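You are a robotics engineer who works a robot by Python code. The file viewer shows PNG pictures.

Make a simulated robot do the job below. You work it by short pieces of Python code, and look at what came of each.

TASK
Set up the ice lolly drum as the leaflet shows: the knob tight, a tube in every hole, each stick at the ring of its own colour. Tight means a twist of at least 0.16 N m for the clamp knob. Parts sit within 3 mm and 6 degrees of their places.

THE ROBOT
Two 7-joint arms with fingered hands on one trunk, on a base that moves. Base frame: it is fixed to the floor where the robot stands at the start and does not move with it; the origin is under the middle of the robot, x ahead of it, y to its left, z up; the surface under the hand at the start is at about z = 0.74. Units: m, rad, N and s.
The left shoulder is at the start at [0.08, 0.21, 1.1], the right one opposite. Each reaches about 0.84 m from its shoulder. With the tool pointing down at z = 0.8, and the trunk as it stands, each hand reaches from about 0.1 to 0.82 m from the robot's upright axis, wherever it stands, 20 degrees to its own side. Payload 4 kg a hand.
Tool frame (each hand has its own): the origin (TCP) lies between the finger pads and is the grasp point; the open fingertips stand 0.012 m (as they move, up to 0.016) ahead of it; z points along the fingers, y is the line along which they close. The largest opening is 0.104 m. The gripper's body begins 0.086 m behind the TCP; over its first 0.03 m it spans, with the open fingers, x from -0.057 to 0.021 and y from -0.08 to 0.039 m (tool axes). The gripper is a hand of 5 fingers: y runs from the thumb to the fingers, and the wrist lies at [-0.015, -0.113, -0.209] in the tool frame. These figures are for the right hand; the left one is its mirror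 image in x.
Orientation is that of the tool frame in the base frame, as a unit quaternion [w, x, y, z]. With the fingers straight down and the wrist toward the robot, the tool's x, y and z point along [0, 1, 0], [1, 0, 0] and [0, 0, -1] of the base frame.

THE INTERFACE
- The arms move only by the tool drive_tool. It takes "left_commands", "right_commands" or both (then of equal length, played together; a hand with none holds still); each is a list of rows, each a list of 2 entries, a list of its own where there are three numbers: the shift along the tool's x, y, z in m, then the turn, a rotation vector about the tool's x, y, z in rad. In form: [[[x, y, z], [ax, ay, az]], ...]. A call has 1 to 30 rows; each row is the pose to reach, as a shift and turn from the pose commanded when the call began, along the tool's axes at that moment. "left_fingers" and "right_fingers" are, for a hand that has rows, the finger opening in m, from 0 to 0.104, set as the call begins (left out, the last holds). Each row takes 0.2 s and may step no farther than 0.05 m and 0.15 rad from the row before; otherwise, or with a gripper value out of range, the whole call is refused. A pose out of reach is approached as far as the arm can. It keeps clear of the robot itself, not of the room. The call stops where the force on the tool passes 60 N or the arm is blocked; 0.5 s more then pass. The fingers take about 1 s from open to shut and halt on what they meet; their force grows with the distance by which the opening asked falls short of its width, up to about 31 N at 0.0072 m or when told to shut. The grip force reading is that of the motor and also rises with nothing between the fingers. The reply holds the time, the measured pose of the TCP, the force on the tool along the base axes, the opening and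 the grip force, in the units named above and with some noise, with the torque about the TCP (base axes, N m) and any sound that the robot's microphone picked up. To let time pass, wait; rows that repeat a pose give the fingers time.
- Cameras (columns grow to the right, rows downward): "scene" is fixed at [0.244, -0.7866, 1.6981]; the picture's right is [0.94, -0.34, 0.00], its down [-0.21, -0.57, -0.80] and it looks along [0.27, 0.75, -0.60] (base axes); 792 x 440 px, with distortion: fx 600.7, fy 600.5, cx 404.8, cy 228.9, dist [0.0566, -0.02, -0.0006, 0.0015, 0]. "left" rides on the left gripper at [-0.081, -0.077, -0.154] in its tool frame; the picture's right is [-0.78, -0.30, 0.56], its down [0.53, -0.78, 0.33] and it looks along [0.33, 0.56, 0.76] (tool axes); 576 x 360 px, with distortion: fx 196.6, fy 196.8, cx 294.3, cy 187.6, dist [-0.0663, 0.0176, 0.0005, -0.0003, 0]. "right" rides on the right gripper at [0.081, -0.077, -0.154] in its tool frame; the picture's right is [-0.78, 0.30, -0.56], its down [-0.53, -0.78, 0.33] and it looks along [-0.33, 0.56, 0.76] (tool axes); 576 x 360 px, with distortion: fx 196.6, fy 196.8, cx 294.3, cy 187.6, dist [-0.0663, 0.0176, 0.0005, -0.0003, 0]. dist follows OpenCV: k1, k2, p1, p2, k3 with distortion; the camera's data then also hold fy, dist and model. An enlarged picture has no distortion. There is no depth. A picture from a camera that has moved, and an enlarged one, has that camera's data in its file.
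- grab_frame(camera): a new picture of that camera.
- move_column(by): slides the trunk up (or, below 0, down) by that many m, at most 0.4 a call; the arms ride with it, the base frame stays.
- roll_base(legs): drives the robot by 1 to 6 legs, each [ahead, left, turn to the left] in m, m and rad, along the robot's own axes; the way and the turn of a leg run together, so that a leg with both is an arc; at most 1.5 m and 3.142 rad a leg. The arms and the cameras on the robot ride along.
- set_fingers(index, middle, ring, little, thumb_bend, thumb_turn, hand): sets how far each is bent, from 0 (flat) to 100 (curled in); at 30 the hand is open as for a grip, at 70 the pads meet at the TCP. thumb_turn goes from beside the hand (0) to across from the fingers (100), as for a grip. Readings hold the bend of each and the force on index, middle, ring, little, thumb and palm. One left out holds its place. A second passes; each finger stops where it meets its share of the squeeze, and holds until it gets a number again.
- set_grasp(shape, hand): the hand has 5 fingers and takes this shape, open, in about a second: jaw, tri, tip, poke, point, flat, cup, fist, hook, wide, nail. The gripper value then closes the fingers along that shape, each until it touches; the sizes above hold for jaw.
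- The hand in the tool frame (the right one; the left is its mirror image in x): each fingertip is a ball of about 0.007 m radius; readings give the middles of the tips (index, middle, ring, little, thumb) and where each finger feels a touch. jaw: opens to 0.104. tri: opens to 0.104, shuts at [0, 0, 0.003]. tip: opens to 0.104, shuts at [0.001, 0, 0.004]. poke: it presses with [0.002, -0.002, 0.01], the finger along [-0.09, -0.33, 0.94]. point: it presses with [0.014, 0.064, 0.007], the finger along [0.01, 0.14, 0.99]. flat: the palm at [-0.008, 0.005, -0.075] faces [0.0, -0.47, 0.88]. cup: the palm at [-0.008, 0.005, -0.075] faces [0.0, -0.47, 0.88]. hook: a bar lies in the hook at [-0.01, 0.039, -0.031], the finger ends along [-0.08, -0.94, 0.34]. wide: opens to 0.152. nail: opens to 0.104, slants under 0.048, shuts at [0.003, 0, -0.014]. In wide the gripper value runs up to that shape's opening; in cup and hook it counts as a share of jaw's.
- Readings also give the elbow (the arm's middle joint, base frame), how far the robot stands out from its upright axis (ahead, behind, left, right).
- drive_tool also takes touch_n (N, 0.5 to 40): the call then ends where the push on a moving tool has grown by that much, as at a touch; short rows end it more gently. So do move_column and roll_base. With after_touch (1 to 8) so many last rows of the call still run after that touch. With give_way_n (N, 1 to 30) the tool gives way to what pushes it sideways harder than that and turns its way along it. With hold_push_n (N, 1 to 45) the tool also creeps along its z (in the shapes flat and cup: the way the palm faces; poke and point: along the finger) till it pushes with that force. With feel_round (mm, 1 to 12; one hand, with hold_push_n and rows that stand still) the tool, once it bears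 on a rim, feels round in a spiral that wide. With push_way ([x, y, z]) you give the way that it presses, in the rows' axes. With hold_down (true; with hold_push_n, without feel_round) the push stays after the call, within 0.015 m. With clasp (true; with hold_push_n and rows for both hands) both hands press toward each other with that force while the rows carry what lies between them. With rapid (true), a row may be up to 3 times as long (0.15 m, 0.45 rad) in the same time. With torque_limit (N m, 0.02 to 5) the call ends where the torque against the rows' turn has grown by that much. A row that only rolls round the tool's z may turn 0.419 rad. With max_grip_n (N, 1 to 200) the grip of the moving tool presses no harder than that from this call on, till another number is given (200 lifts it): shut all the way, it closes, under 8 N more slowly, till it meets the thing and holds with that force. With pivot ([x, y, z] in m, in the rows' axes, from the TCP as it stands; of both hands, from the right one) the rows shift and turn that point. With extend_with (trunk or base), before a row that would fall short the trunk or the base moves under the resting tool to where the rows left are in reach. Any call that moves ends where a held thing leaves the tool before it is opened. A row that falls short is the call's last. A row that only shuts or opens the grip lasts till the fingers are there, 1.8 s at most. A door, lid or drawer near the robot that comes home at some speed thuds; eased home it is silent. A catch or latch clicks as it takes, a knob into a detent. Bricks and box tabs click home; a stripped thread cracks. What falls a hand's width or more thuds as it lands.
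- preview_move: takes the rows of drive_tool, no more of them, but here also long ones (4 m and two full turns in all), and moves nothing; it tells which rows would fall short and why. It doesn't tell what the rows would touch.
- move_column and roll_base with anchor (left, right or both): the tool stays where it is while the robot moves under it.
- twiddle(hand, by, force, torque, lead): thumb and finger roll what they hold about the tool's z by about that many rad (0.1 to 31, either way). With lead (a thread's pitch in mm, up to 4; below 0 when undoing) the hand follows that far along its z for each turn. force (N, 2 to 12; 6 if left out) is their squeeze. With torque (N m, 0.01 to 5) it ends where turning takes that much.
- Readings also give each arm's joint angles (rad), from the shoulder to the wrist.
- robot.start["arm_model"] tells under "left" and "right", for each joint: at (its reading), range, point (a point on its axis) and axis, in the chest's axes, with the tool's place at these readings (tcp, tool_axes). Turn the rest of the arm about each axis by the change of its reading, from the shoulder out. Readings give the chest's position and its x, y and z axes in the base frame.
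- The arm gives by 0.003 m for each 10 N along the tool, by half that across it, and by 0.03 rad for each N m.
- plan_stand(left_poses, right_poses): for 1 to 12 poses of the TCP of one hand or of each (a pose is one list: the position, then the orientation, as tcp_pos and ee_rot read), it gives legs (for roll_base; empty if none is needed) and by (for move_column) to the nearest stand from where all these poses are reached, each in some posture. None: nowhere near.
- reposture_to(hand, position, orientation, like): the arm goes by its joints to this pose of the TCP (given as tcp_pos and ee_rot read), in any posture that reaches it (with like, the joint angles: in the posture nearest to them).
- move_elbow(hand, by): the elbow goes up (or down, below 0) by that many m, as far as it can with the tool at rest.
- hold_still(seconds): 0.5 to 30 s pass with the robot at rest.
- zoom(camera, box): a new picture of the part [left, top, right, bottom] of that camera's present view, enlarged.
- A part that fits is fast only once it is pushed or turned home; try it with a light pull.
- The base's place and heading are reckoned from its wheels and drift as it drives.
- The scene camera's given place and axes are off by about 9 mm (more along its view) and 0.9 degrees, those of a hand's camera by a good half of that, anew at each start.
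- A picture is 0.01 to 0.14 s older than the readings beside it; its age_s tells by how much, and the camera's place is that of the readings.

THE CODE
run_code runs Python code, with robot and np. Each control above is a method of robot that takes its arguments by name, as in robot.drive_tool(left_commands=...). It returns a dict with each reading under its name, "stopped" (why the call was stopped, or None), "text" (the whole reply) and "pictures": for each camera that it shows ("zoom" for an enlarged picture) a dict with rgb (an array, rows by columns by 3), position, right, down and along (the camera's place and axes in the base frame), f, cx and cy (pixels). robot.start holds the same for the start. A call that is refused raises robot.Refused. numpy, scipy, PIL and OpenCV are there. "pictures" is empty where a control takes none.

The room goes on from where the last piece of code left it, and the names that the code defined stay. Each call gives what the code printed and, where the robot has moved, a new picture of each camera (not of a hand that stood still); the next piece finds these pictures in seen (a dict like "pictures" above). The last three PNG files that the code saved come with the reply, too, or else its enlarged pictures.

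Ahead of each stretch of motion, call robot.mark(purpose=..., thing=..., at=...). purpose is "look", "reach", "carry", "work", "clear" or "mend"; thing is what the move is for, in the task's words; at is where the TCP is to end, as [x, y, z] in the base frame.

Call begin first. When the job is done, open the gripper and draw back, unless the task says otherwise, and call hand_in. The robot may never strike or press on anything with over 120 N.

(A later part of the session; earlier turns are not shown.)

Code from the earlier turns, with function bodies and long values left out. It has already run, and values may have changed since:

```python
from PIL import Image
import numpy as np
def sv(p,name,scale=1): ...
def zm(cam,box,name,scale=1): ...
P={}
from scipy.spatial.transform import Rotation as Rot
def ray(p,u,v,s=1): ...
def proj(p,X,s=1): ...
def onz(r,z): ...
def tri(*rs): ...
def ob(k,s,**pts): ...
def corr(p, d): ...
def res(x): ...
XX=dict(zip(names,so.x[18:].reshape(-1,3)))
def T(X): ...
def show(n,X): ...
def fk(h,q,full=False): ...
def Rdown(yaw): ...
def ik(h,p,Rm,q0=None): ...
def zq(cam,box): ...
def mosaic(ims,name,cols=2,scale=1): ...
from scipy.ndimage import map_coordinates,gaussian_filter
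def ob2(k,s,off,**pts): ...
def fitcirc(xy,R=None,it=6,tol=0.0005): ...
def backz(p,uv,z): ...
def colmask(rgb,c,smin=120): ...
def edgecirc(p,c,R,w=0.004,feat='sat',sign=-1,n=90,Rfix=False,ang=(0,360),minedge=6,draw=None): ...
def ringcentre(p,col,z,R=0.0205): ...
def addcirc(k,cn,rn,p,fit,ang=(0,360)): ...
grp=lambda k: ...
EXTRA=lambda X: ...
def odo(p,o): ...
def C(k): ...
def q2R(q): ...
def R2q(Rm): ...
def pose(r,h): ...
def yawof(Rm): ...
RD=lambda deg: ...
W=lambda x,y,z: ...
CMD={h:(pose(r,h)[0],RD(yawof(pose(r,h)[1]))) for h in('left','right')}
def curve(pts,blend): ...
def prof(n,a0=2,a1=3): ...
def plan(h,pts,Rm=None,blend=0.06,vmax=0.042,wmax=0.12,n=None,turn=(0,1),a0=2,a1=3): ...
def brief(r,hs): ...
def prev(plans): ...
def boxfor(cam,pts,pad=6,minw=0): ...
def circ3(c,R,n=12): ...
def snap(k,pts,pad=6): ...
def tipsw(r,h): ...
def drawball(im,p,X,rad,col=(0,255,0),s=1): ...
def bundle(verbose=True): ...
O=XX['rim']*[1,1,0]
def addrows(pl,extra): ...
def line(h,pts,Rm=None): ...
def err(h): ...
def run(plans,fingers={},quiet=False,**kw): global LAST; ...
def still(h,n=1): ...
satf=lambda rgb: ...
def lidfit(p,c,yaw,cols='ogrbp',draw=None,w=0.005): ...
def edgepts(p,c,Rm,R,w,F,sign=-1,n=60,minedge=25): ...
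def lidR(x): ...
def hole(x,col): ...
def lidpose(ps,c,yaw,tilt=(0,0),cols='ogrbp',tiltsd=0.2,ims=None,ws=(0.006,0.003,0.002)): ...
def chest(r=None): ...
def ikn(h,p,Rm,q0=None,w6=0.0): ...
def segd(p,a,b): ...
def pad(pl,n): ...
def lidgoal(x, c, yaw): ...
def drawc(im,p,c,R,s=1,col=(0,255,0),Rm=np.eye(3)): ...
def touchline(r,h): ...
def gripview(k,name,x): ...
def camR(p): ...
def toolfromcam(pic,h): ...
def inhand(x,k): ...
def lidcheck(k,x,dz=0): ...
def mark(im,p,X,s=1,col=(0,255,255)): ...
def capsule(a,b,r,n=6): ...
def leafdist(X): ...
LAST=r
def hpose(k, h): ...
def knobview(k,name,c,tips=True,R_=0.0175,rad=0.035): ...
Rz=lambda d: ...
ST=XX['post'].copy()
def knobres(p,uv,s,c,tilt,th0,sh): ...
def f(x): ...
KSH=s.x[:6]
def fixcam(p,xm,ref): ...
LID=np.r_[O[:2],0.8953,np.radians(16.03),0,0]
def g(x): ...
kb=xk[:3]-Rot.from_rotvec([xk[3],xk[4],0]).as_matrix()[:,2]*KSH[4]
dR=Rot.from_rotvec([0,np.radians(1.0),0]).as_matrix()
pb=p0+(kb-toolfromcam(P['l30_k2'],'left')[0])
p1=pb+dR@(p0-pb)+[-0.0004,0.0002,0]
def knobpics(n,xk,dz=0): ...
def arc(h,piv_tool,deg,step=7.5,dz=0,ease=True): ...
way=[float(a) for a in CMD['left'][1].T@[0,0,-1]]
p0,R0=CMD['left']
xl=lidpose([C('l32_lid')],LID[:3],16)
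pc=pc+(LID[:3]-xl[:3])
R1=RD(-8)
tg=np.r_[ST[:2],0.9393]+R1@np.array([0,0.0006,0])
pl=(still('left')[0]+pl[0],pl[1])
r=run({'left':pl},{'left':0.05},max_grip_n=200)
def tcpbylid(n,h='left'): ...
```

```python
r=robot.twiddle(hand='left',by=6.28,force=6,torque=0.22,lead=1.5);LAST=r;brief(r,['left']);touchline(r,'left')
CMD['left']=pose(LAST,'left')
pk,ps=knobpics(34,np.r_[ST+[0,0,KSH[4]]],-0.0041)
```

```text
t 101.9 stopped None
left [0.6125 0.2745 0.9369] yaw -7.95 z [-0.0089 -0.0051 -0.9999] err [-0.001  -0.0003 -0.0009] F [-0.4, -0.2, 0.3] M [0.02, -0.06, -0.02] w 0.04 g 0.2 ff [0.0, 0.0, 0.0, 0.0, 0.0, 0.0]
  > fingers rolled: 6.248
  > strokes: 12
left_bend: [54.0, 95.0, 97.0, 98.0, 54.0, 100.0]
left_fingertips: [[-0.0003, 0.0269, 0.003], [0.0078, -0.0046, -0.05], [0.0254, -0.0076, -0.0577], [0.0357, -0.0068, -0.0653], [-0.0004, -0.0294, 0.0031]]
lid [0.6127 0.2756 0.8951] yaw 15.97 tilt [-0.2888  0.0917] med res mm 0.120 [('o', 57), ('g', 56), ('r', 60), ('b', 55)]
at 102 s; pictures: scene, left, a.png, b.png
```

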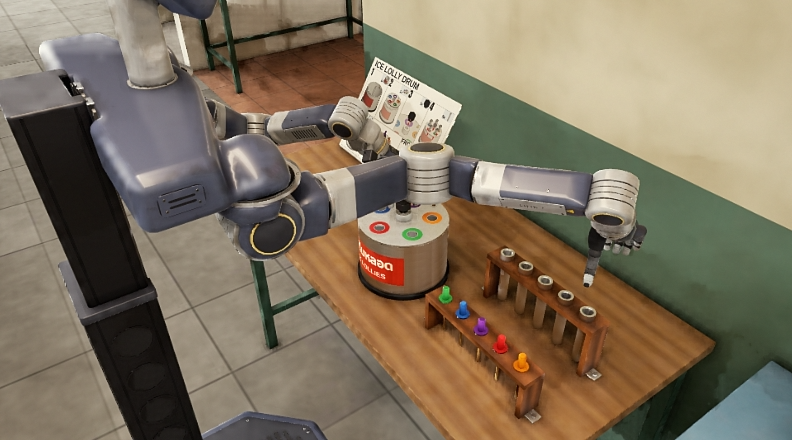

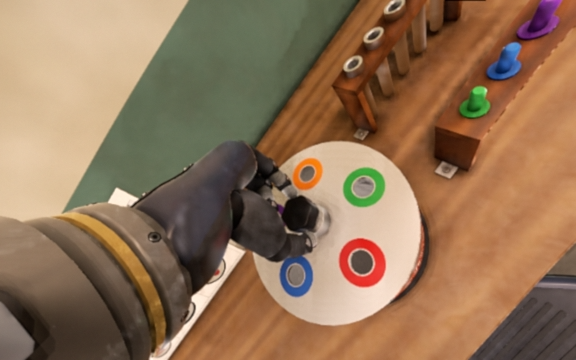

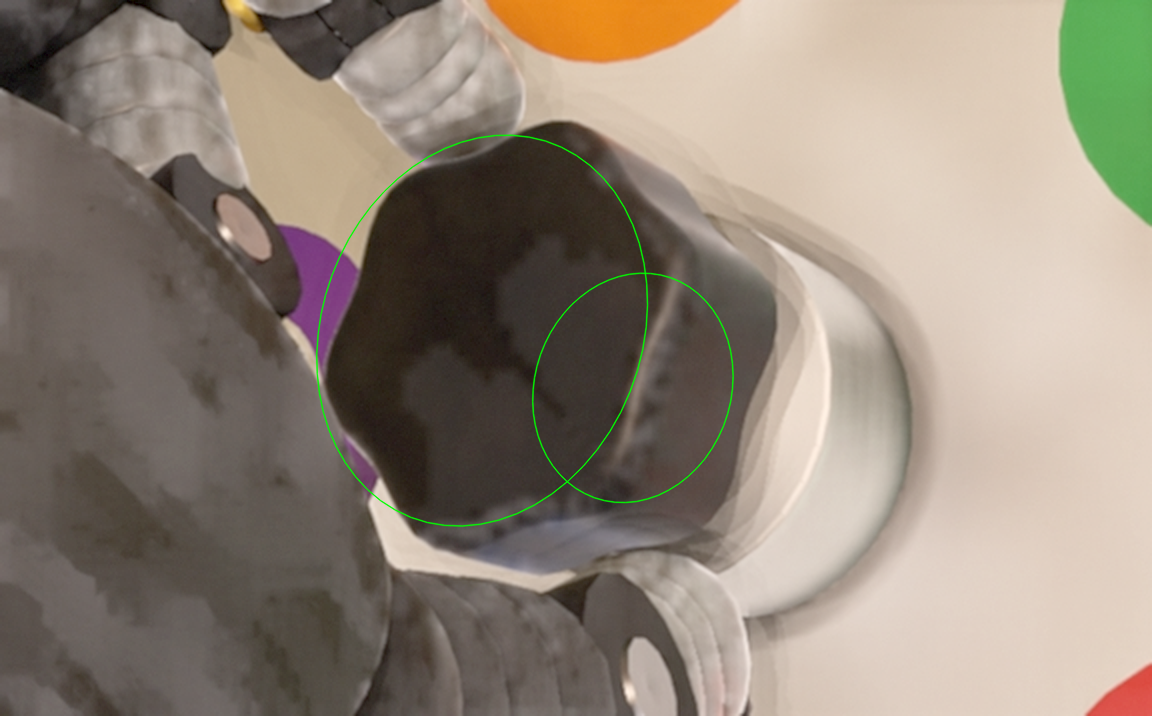

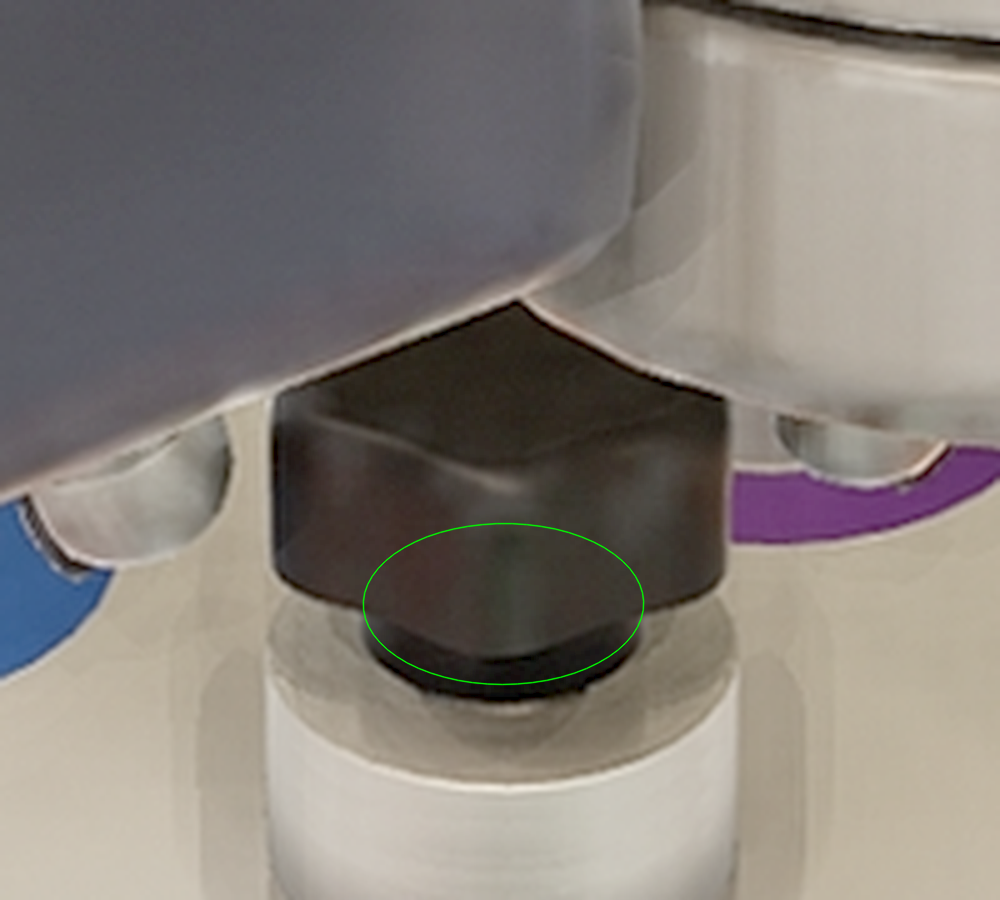

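```python
r=robot.twiddle(hand='left',by=15.5,force=7,torque=0.22,lead=1.6);LAST=r;brief(r,['left']);touchline(r,'left')
CMD['left']=pose(LAST,'left')
pk,ps=knobpics(35,np.r_[ST+[0,0,KSH[4]]],-0.0089)
```

```text
t 172.8 stopped None
left [0.6134 0.2756 0.936 ] yaw -44.36 z [-0.0045  0.0003 -1.    ] err [ 0.0009  0.0011 -0.0009] F [1.0, 0.4, 0.2] M [0.0, 0.0, -0.01] w 0.0411 g 0.0 ff [0.0, 0.0, 0.0, 0.0, 0.0, 0.1]
  > fingers rolled: 15.499
  > strokes: 25
left_bend: [54.0, 93.0, 95.0, 96.0, 54.0, 100.0]
left_fingertips: [[0.0001, 0.028, 0.0039], [0.0081, -0.0039, -0.0479], [0.0253, -0.0067, -0.0561], [0.0356, -0.0081, -0.063], [-0.0004, -0.0294, 0.0031]]
lid [0.6128 0.274  0.895 ] yaw 15.84 tilt [-0.2411  0.4478] med res mm 0.103 [('o', 21), ('g', 37), ('r', 60), ('b', 60)]
at 173 s; pictures: scene, left, a.png, b.png
```

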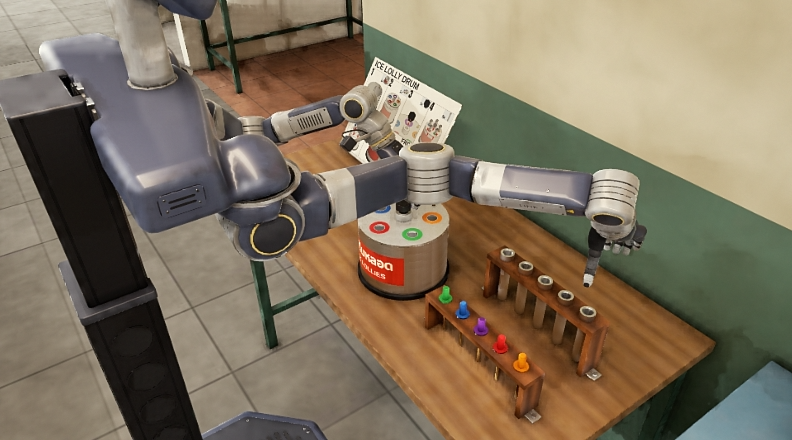

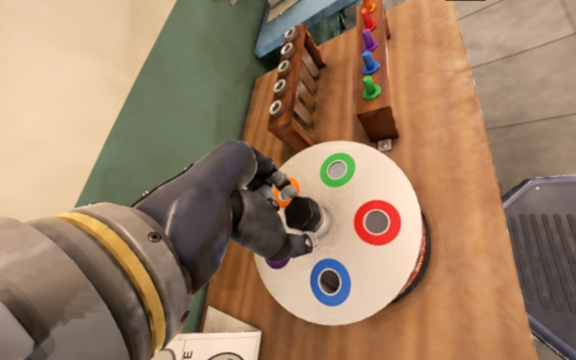

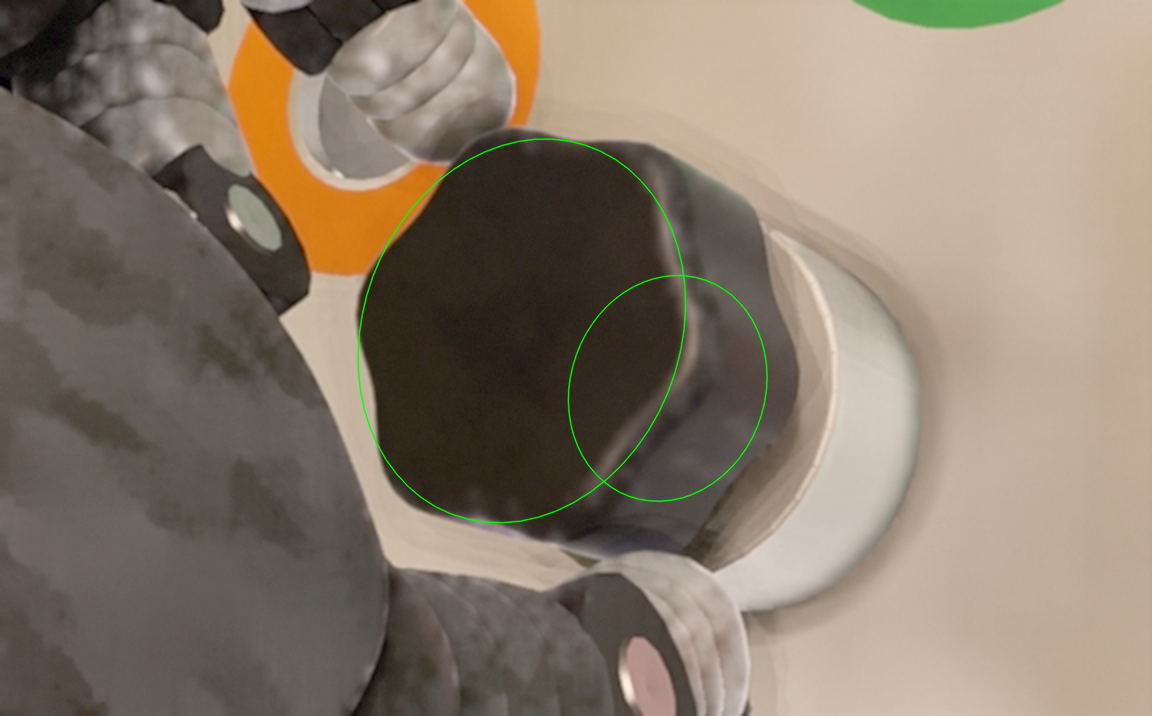

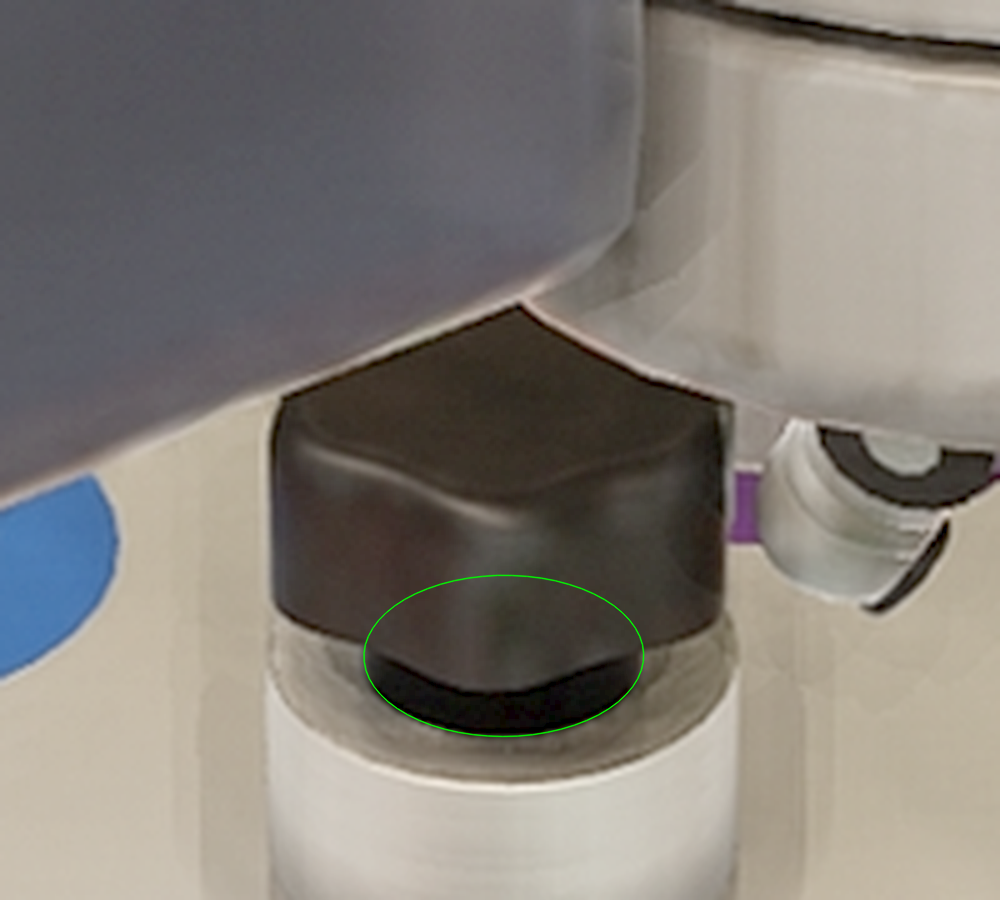

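```python
print([l for l in r['text'].split('\n') if not l.startswith(('left_','right_'))])
print(tcpbylid(35))
def knobangle(k,n):
    # lobe angle (mod 60) from the knob's outline in the scene picture
    ps=C(k);g=gaussian_filter(ps['rgb'].astype(float).mean(2),0.7);out=[]
    c=np.r_[O[:2],0.9128+KSH[4]]
    u0,v0=proj(ps,c-[0,0,0.012])
    return u0,v0
robot.mark(purpose='work',thing='knob',at=[float(a) for a in CMD['left'][0]])
p0=CMD['left'][0]
r=run({'left':line('left',[p0-[0,0,0.0015]]*5)},{'left':0.0},max_grip_n=12);touchline(r,'left')
r=robot.hold_still(seconds=0.5);LAST=r;brief(r,['left']);M0=np.array(r['left_moment'])
pk,ps=knobpics(36,np.r_[ST+[0,0,KSH[4]]],-0.0089)
```

```text
['t: 172.8', 'trunk travel left (down, up): [-0.578, 0.262]', 'robot x, y, heading: [0.1439, 0.1219, 0.275]', 'stands out: [0.695, 0.27, 0.415, 0.529]', 'chest position: [0.1453, 0.1206, 1.2023]', 'chest axes: [[0.9623, 0.272, -0.0033], [-0.272, 0.9623, 0.0004], [0.0032, 0.0005, 1.0]]', 'fingers rolled: 15.499', 'strokes: 25']
lid [0.6128 0.274  0.895 ] yaw 15.84 tilt [-0.2411  0.4478] med res mm 0.103 [('o', 21), ('g', 37), ('r', 60), ('b', 60)]
[0.6121 0.2752 0.9383]
t 174.3 stopped None
left [0.6131 0.2753 0.9365] yaw -44.36 z [-0.0045  0.0003 -1.    ] err [-0.0003 -0.0003  0.002 ] F [0.3, 0.1, 0.6] M [0.01, 0.0, 0.0] w 0.0312 g 12.1 ff [10.8, 0.0, 0.0, 0.1, 10.8, 0.0]
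  > left joints allow a turn about the tool's z of: [2.618, -1.571]
left_bend: [58.0, 98.0, 100.0, 100.0, 58.0, 100.0]
left_fingertips: [[-0.0003, 0.0224, 0.0036], [0.008, -0.0031, -0.0548], [0.0246, -0.0075, -0.0629], [0.0358, -0.0077, -0.068], [-0.0001, -0.0225, 0.0034]]
left_touch: [[-0.0012, 0.0175, 0.0036], -, -, -, [-0.0009, -0.0177, 0.0026]]
t 174.8 stopped None
left [0.6131 0.2753 0.9365] yaw -44.36 z [-0.0037 -0.0016 -1.    ] err [-0.0003 -0.0003  0.002 ] F [0.8, -0.9, -0.3] M [0.01, -0.03, 0.02] w 0.0312 g 12.4 ff [10.8, 0.0, 0.0, 0.1, 10.7, 0.0]
lid [0.613  0.2745 0.8939] yaw 15.89 tilt [-0.2635  0.0198] med res mm 0.093 [('o', 29), ('g', 35), ('r', 60), ('b', 60)]
at 175 s; pictures: scene, left, a.png, b.png
```

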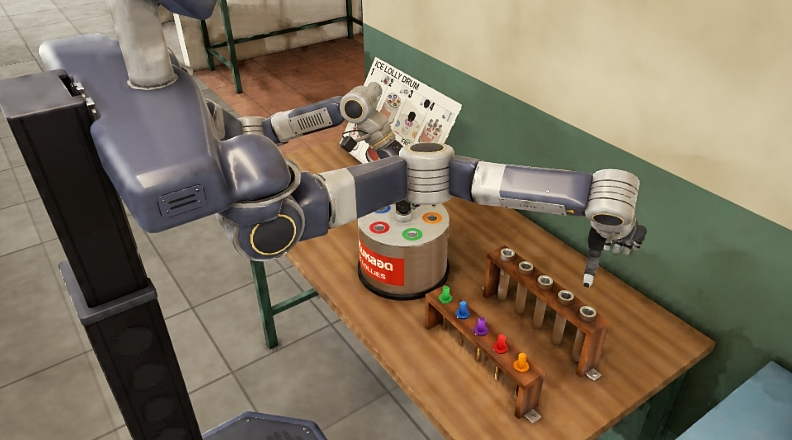

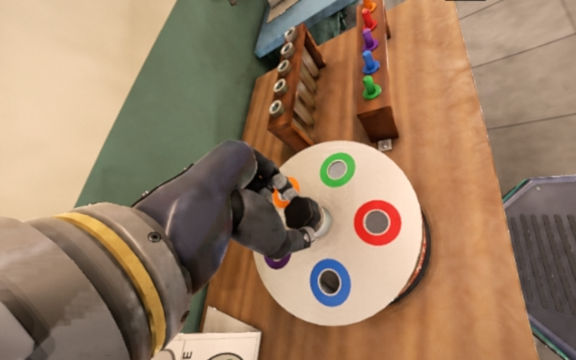

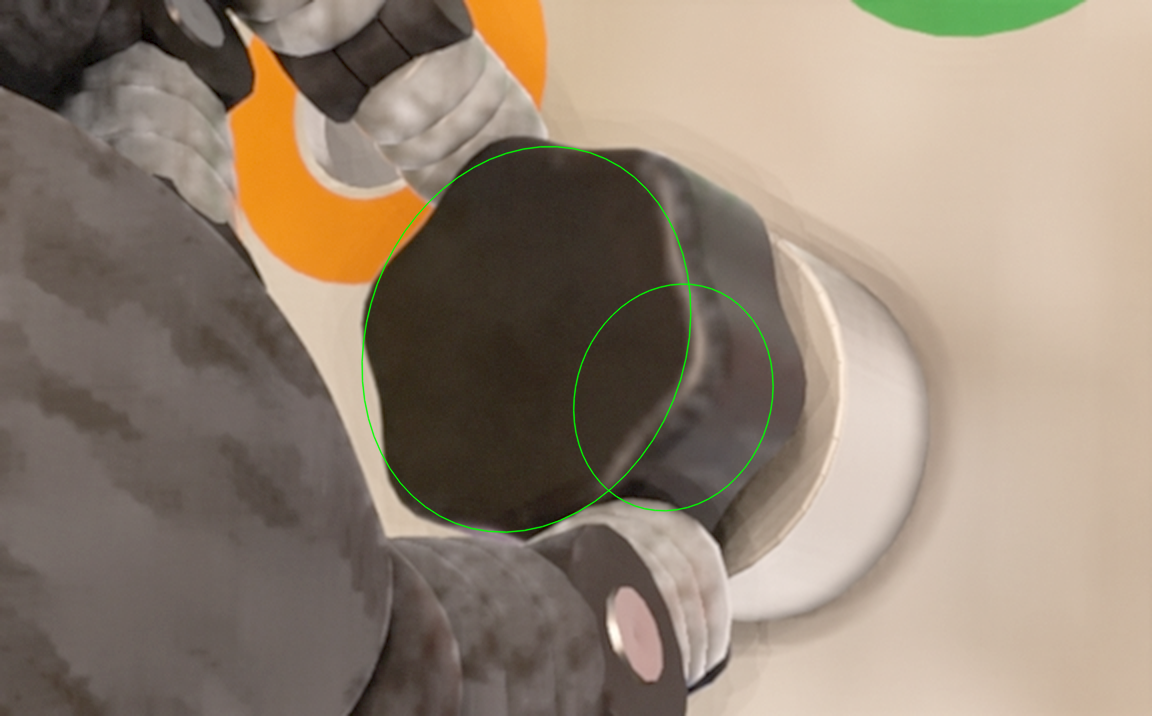

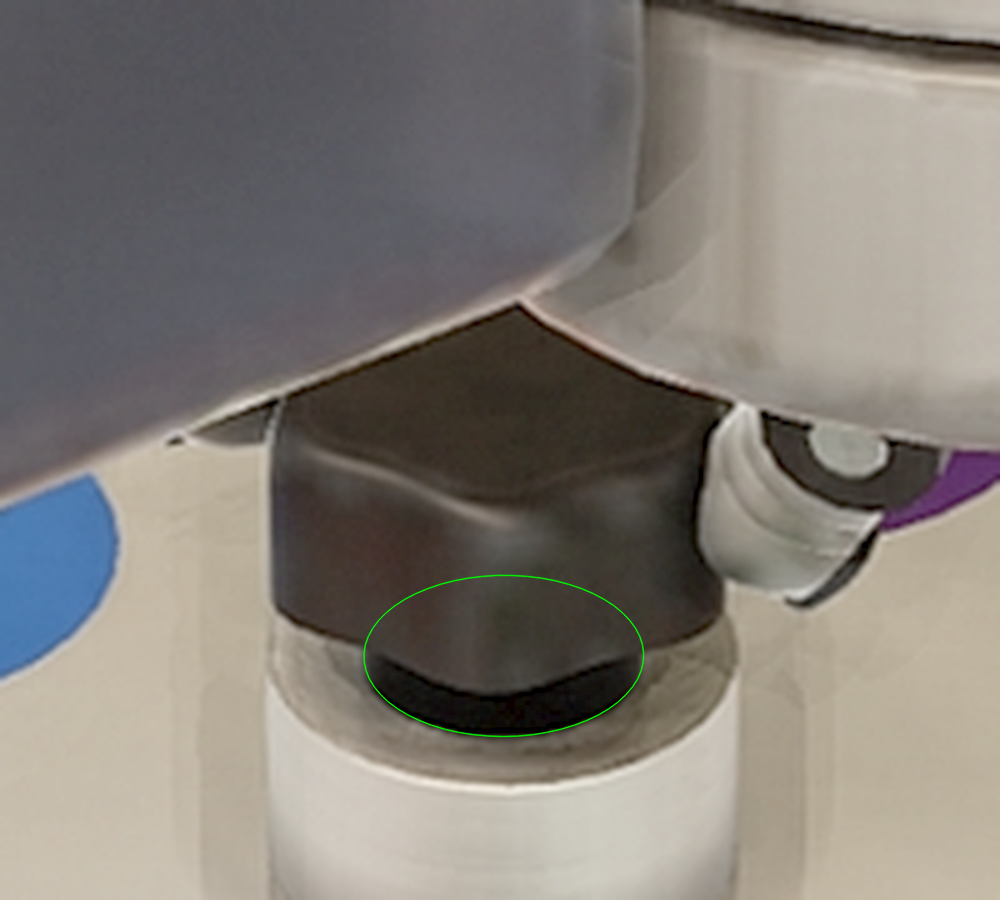

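```python
pl=arc('left',[-0.0004,-0.0002,0.0035],-40,step=2.5,ease=False)
r=run({'left':pl},torque_limit=0.22);touchline(r,'left')
r=robot.hold_still(seconds=0.5);LAST=r;brief(r,['left'])
pk,ps=knobpics(37,np.r_[ST+[0,0,KSH[4]]],-0.0089)
```

```text
t 177.4 stopped stopped in row 7 (left hand): the torque grew by the amount asked; the commanded pose is now the measured one
left [0.6128 0.275  0.937 ] yaw -58.53 z [-0.0052 -0.0036 -1.    ] err [0. 0. 0.] F [0.2, 0.5, 0.0] M [-0.05, -0.01, 0.23] w 0.0309 g 11.9 ff [10.8, 0.0, 0.0, 0.1, 10.7, 0.0]
  > left joints allow a turn about the tool's z of: [2.443, -3.316]
  > stopped in row 7 (left hand): the torque grew by the amount asked; the commanded pose is now the measured one
left_bend: [58.0, 100.0, 100.0, 100.0, 58.0, 100.0]
left_fingertips: [[0.0008, 0.0223, 0.0045], [0.0078, -0.0015, -0.0593], [0.0249, -0.0032, -0.0649], [0.0371, -0.0064, -0.0711], [-0.0027, -0.0229, 0.0033]]
left_touch: [[-0.0001, 0.0187, 0.0042], -, -, -, [-0.0027, -0.0182, 0.0026]]
t 177.9 stopped None
left [0.6129 0.2751 0.937 ] yaw -58.42 z [-0.0052 -0.0036 -1.    ] err [0.0001 0.0001 0.    ] F [0.2, 1.4, -0.2] M [-0.01, -0.03, 0.27] w 0.0313 g 12.4 ff [10.7, 0.0, 0.0, 0.0, 11.2, 0.0]
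lid [0.6134 0.274  0.8952] yaw 15.79 tilt [-0.7838 -0.5688] med res mm 0.091 [('g', 28), ('r', 60), ('b', 60), ('p', 25)]
at 178 s; pictures: scene, left, a.png, b.png
```

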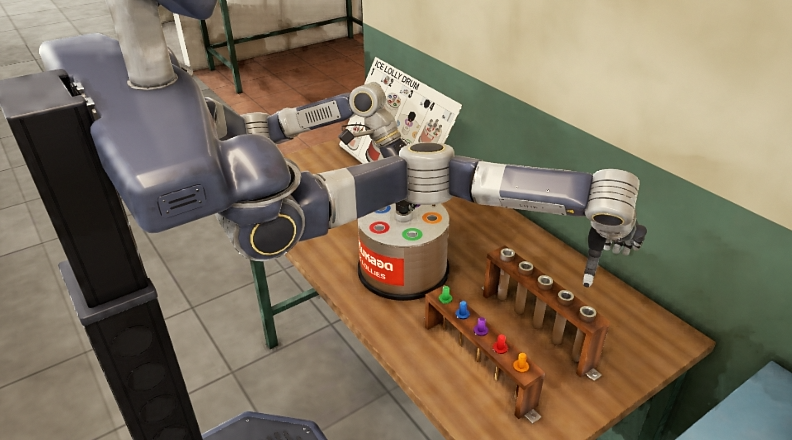

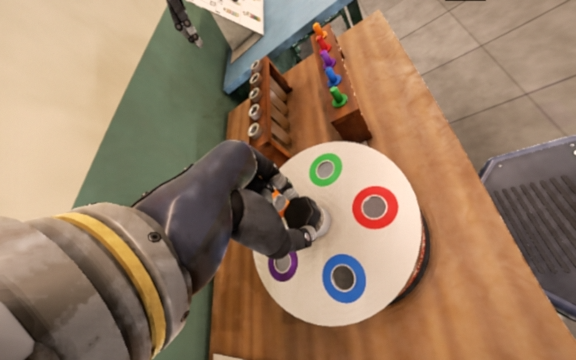

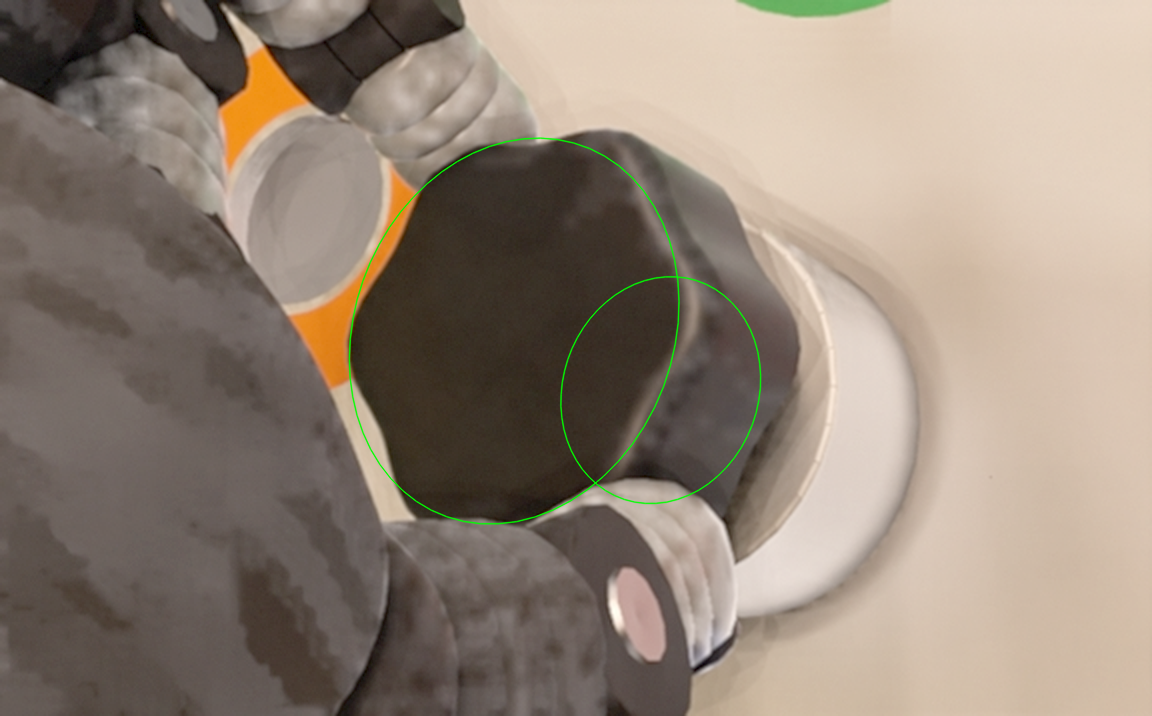

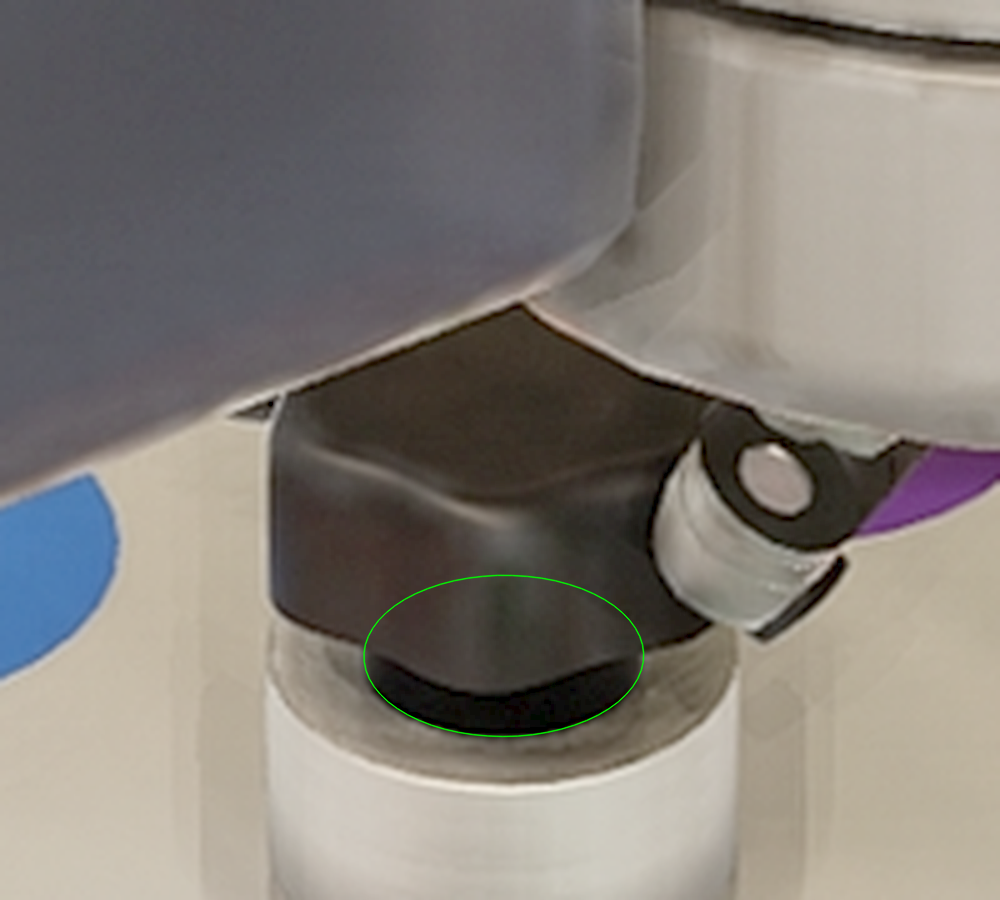

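```python
CMD['left']=pose(LAST,'left')
p0,R0=CMD['left'];park=W(-0.06,0.33,1.02)
pl=plan('left',[p0+[0,0,0.075],park],RD(-52),blend=0.06,vmax=0.04,a0=2)
pl=(still('left')[0]+pl[0],pl[1]);prev({'left':pl})
robot.mark(purpose='clear',thing='knob',at=[float(a) for a in park])
r=run({'left':still('left')},{'left':0.056},max_grip_n=200)
r=run({'left':plan('left',[p0+[0,0,0.075],park],RD(-52),blend=0.06,vmax=0.04,a0=2)})
robot.mark(purpose='reach',thing='tube',at=[float(a) for a in XX['t5']])
r=robot.set_grasp(shape='tip',hand='right');LAST=r;brief(r,['right']);touchline(r,'right')
tp=tipsw(r,'right');ps=snap('s40_hand',np.r_[tp,tp+[0,0,0.06]],8);im=np.array(Image.fromarray(ps['rgb']).resize((1267,705),Image.LANCZOS).point(lambda a:min(255,int(255*(a/255)**0.7))))
for i in range(5):drawball(im,ps,tp[i],0.007,s=1.6)
Image.fromarray(im).save('a.png')
ps=snap('s40_tubes',[XX['t3'],XX['t5'],XX['t3']-[0,0,0.14],XX['t5']-[0,0,0.14]],10);sv(ps,'b.png',1.6)
ps=snap('s40_sticks',[XX['sg'],XX['sp'],XX['sg']-[0,0,0.13],XX['sp']-[0,0,0.13]],10);sv(ps,'c.png',1.6)
```

```text
every row is in reach
left fingertips at the last pose, as now bent (base frame): [[0.479, 0.559, 1.015], [0.471, 0.583, 1.078], [0.483, 0.594, 1.084], [0.491, 0.603, 1.09], [0.45, 0.593, 1.016]]
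t 179.4 stopped None
left [0.613  0.2751 0.9367] yaw -58.90 z [-0.0077 -0.0021 -1.    ] err [ 0.0001  0.     -0.0003] F [0.0, 0.6, 0.4] M [0.0, 0.03, -0.01] w 0.0559 g 0.1 ff [0.0, 0.0, 0.0, 0.0, 0.0, 0.0]
  > left joints allow a turn about the tool's z of: [2.443, -3.316]
t 182.5 stopped None
left [0.4665 0.5786 1.0186] yaw -52.33 z [ 0.0063  0.     -1.    ] err [ 0.0028  0.0034 -0.0014] F [-0.2, -0.5, -0.2] M [0.0, -0.03, -0.01] w 0.0561 g 0.0 ff [0.1, 0.0, 0.0, 0.0, 0.0, 0.1]
  > left joints allow a turn about the tool's z of: [1.396, -2.967]
t 183.4 stopped None
right [ 0.8482 -0.1135  1.0013] yaw 36.51 z [-0.0062  0.0054 -1.    ] err [-0.0002 -0.      0.0013] F [0.4, 0.1, -0.5] M [0.01, 0.01, 0.0] w 0.1036 g 0.1 ff [0.0, 0.0, 0.1, 0.1, 0.0, 0.0]
right_bend: [31.0, 92.0, 93.0, 93.0, 30.0, 97.0]
right_fingertips: [[0.0009, 0.0578, 0.0026], [-0.0087, -0.0031, -0.0448], [-0.0248, -0.0063, -0.053], [-0.0369, -0.0087, -0.0579], [-0.0002, -0.0601, 0.0025]]
at 183 s; pictures: scene, left, a.png, b.png, c.png
```

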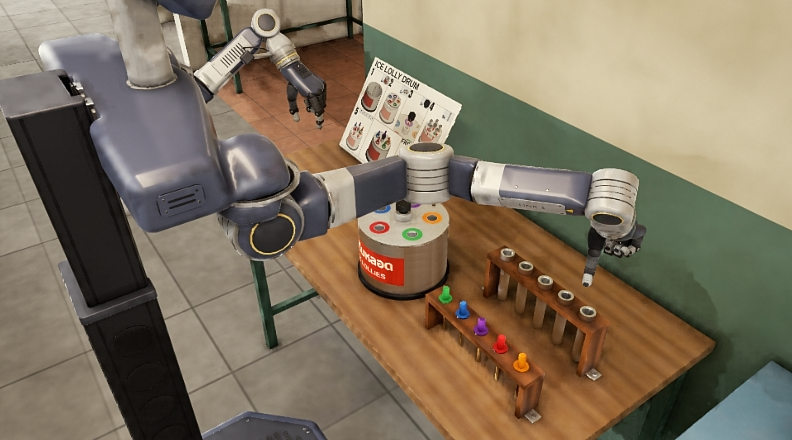

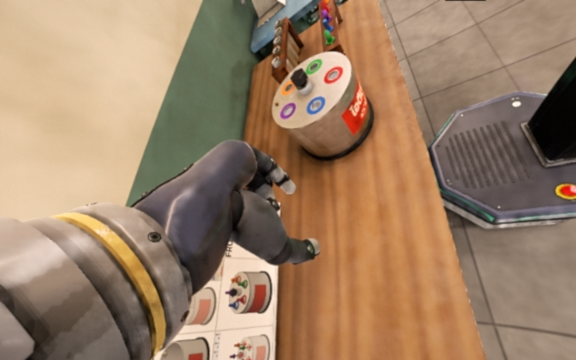

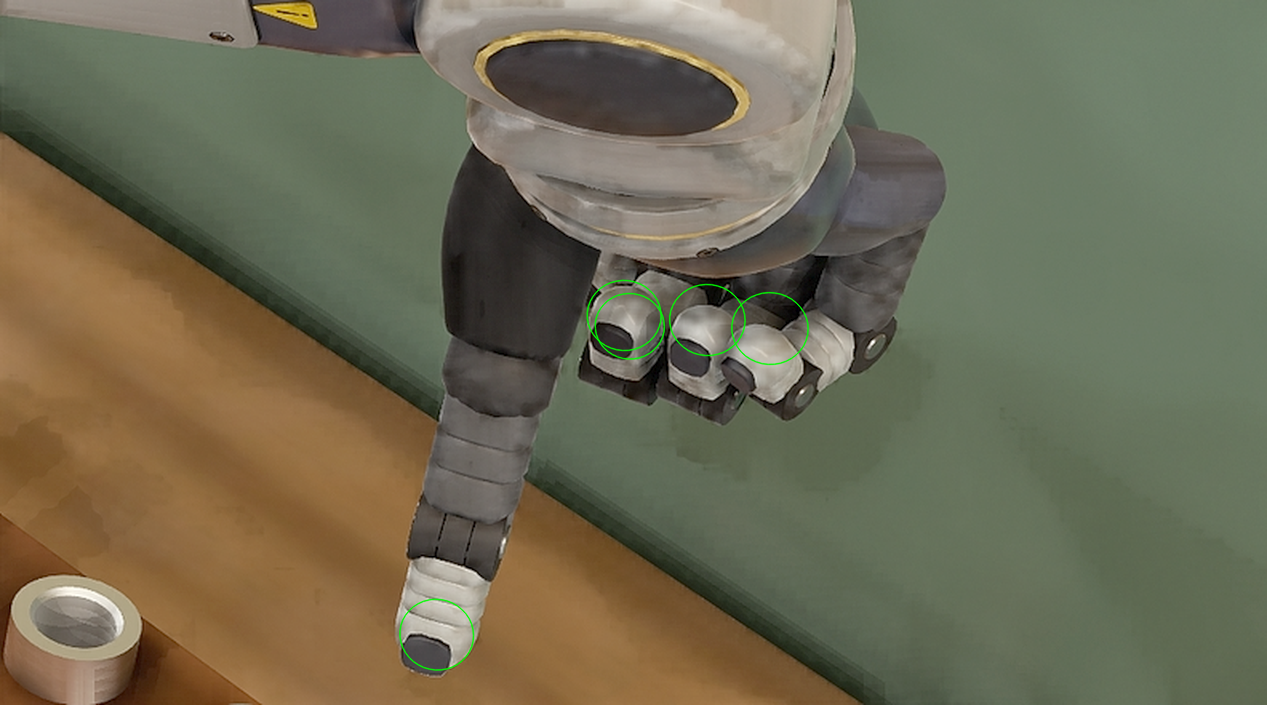

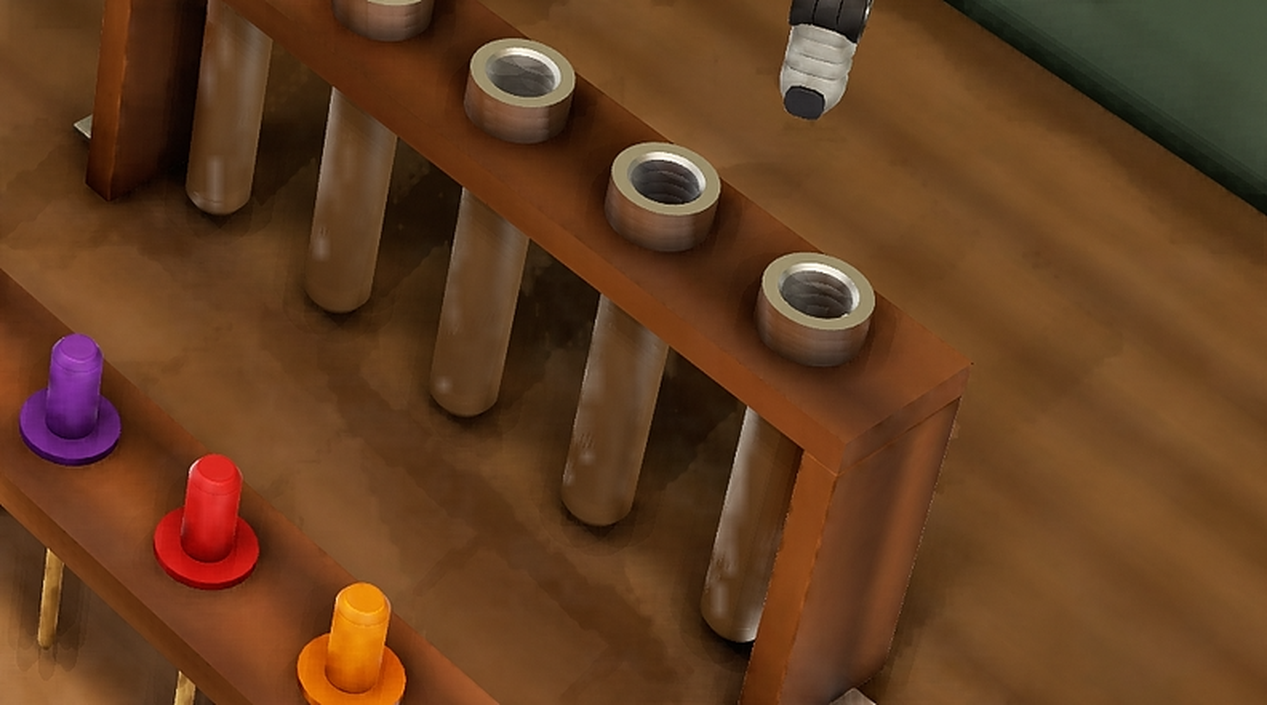

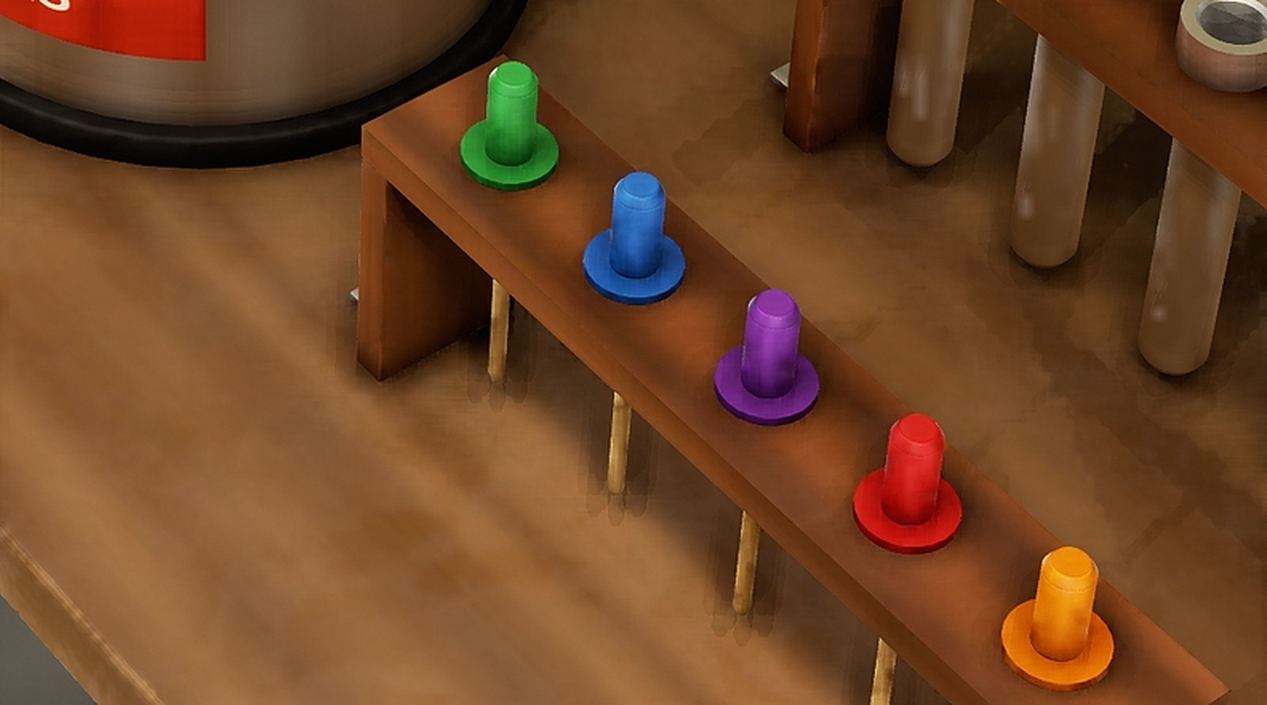

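```python
def onaxis(r,xy):
    o,d=r;t=((np.array(xy[:2])-o[:2])@d[:2])/(d[:2]@d[:2]);X=o+d*t;return X[2],np.cross(np.r_[d[:2],0]/np.linalg.norm(d[:2]),X-np.r_[xy[:2],X[2]])[2]
ps=C('s40_tubes')
for n,(u,v) in dict(t1=(218,215),t2=(337,313),t3=(463,417),t4=(598,526)).items():print(n,'bottom silhouette',onaxis(ray(ps,u,v,1.6),XX[n]))
print('dia',onaxis(ray(ps,562,485,1.6),XX['t4']),onaxis(ray(ps,636,497,1.6),XX['t4']))
print('collar',onaxis(ray(ps,610,180,1.6),XX['t4']),onaxis(ray(ps,720,183,1.6),XX['t4']),'bore',onaxis(ray(ps,631,180,1.6),XX['t4']),onaxis(ray(ps,700,183,1.6),XX['t4']))
ps=C('s40_sticks')
for n,(u,v) in dict(sg=(495,383),sb=(616,494),sp=(741,615)).items():print(n,'tip',onaxis(ray(ps,u,v,1.6),XX[n]))
print('stick dia',onaxis(ray(ps,735,580,1.6),XX['sp']),onaxis(ray(ps,755,580,1.6),XX['sp']),'handle',onaxis(ray(ps,745,345,1.6),XX['sp']),onaxis(ray(ps,799,345,1.6),XX['sp']),'disc',onaxis(ray(ps,714,380,1.6),XX['sp']),onaxis(ray(ps,820,383,1.6),XX['sp']))
ps=C('s40_hand');pr_,Rr=pose(LAST,'right')
def onplane(r,p0,n):
    o,d=r;return o+d*((p0-o)@n)/(d@n)
for n,(u,v),xo in(('little PIP',(878,345),-0.053),('little DIP',(803,393),-0.049),('ring DIP',(735,400),-0.035),('thumb IP',(507,545),-0.009)):
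    X=onplane(ray(ps,u,v,1.6),pr_+Rr[:,0]*xo,Rr[:,0]);print(n,Rr.T@(X-pr_))
# left hand seen from its index side earlier (tri): middle joints
p=snap('l40_lid',circ3(LID[:3],0.1));xl40=lidpose([p],LID[:3],16)
q=snap('r40_t',[XX['t3'],XX['t5']],12);im=np.array(Image.fromarray(q['rgb']).resize((1152,716),Image.LANCZOS))
for n in('t3','t4','t5'):drawc(im,q,XX[n],0.0138,2)
Image.fromarray(im).save('a.png')
```

```text
t1 bottom silhouette (np.float64(0.7385501112079514), np.float64(-0.0005598291757942235))
t2 bottom silhouette (np.float64(0.7386125279837293), np.float64(-0.0007669589721555825))
t3 bottom silhouette (np.float64(0.7376964152090751), np.float64(-0.0014586859056814239))
t4 bottom silhouette (np.float64(0.7374152671925394), np.float64(-0.002981065012433984))
dia (np.float64(0.7508103733270394), np.float64(0.009650697261583286)) (np.float64(0.7534538441316059), np.float64(-0.011893556454687938))
collar (np.float64(0.8742679015085174), np.float64(0.013540527790690524)) (np.float64(0.8823428769495386), np.float64(-0.01573877004848509)) bore (np.float64(0.8759068674783232), np.float64(0.007934217671245806)) (np.float64(0.8805699868228054), np.float64(-0.01049413510633794))
sg tip (np.float64(0.7453206004541428), np.float64(0.0007621590032045038))
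sb tip (np.float64(0.7463696300030604), np.float64(0.0001513854837441911))
sp tip (np.float64(0.7459895869067238), np.float64(-4.808606475097285e-05))
stick dia (np.float64(0.7600548417219756), np.float64(0.0025825051751455306)) (np.float64(0.7611254520256118), np.float64(-0.0028944475893140737)) handle (np.float64(0.8522163782381347), np.float64(0.006173947125045157)) (np.float64(0.8547223417852378), np.float64(-0.007935368993222352)) disc (np.float64(0.8378109616223923), np.float64(0.01345590193045843)) (np.float64(0.8416926374773812), np.float64(-0.014520065719731884))
little PIP [-0.053   0.0212 -0.041 ]
little DIP [-0.049  -0.0278 -0.0601]
ring DIP [-0.035  -0.0125 -0.0414]
thumb IP [-0.009  -0.0593 -0.0247]
lid [0.613  0.2732 0.8918] yaw 15.65 tilt [0.0509 0.2245] med res mm 0.131 [('r', 60), ('b', 60)]
at 183 s; pictures: a.png
```

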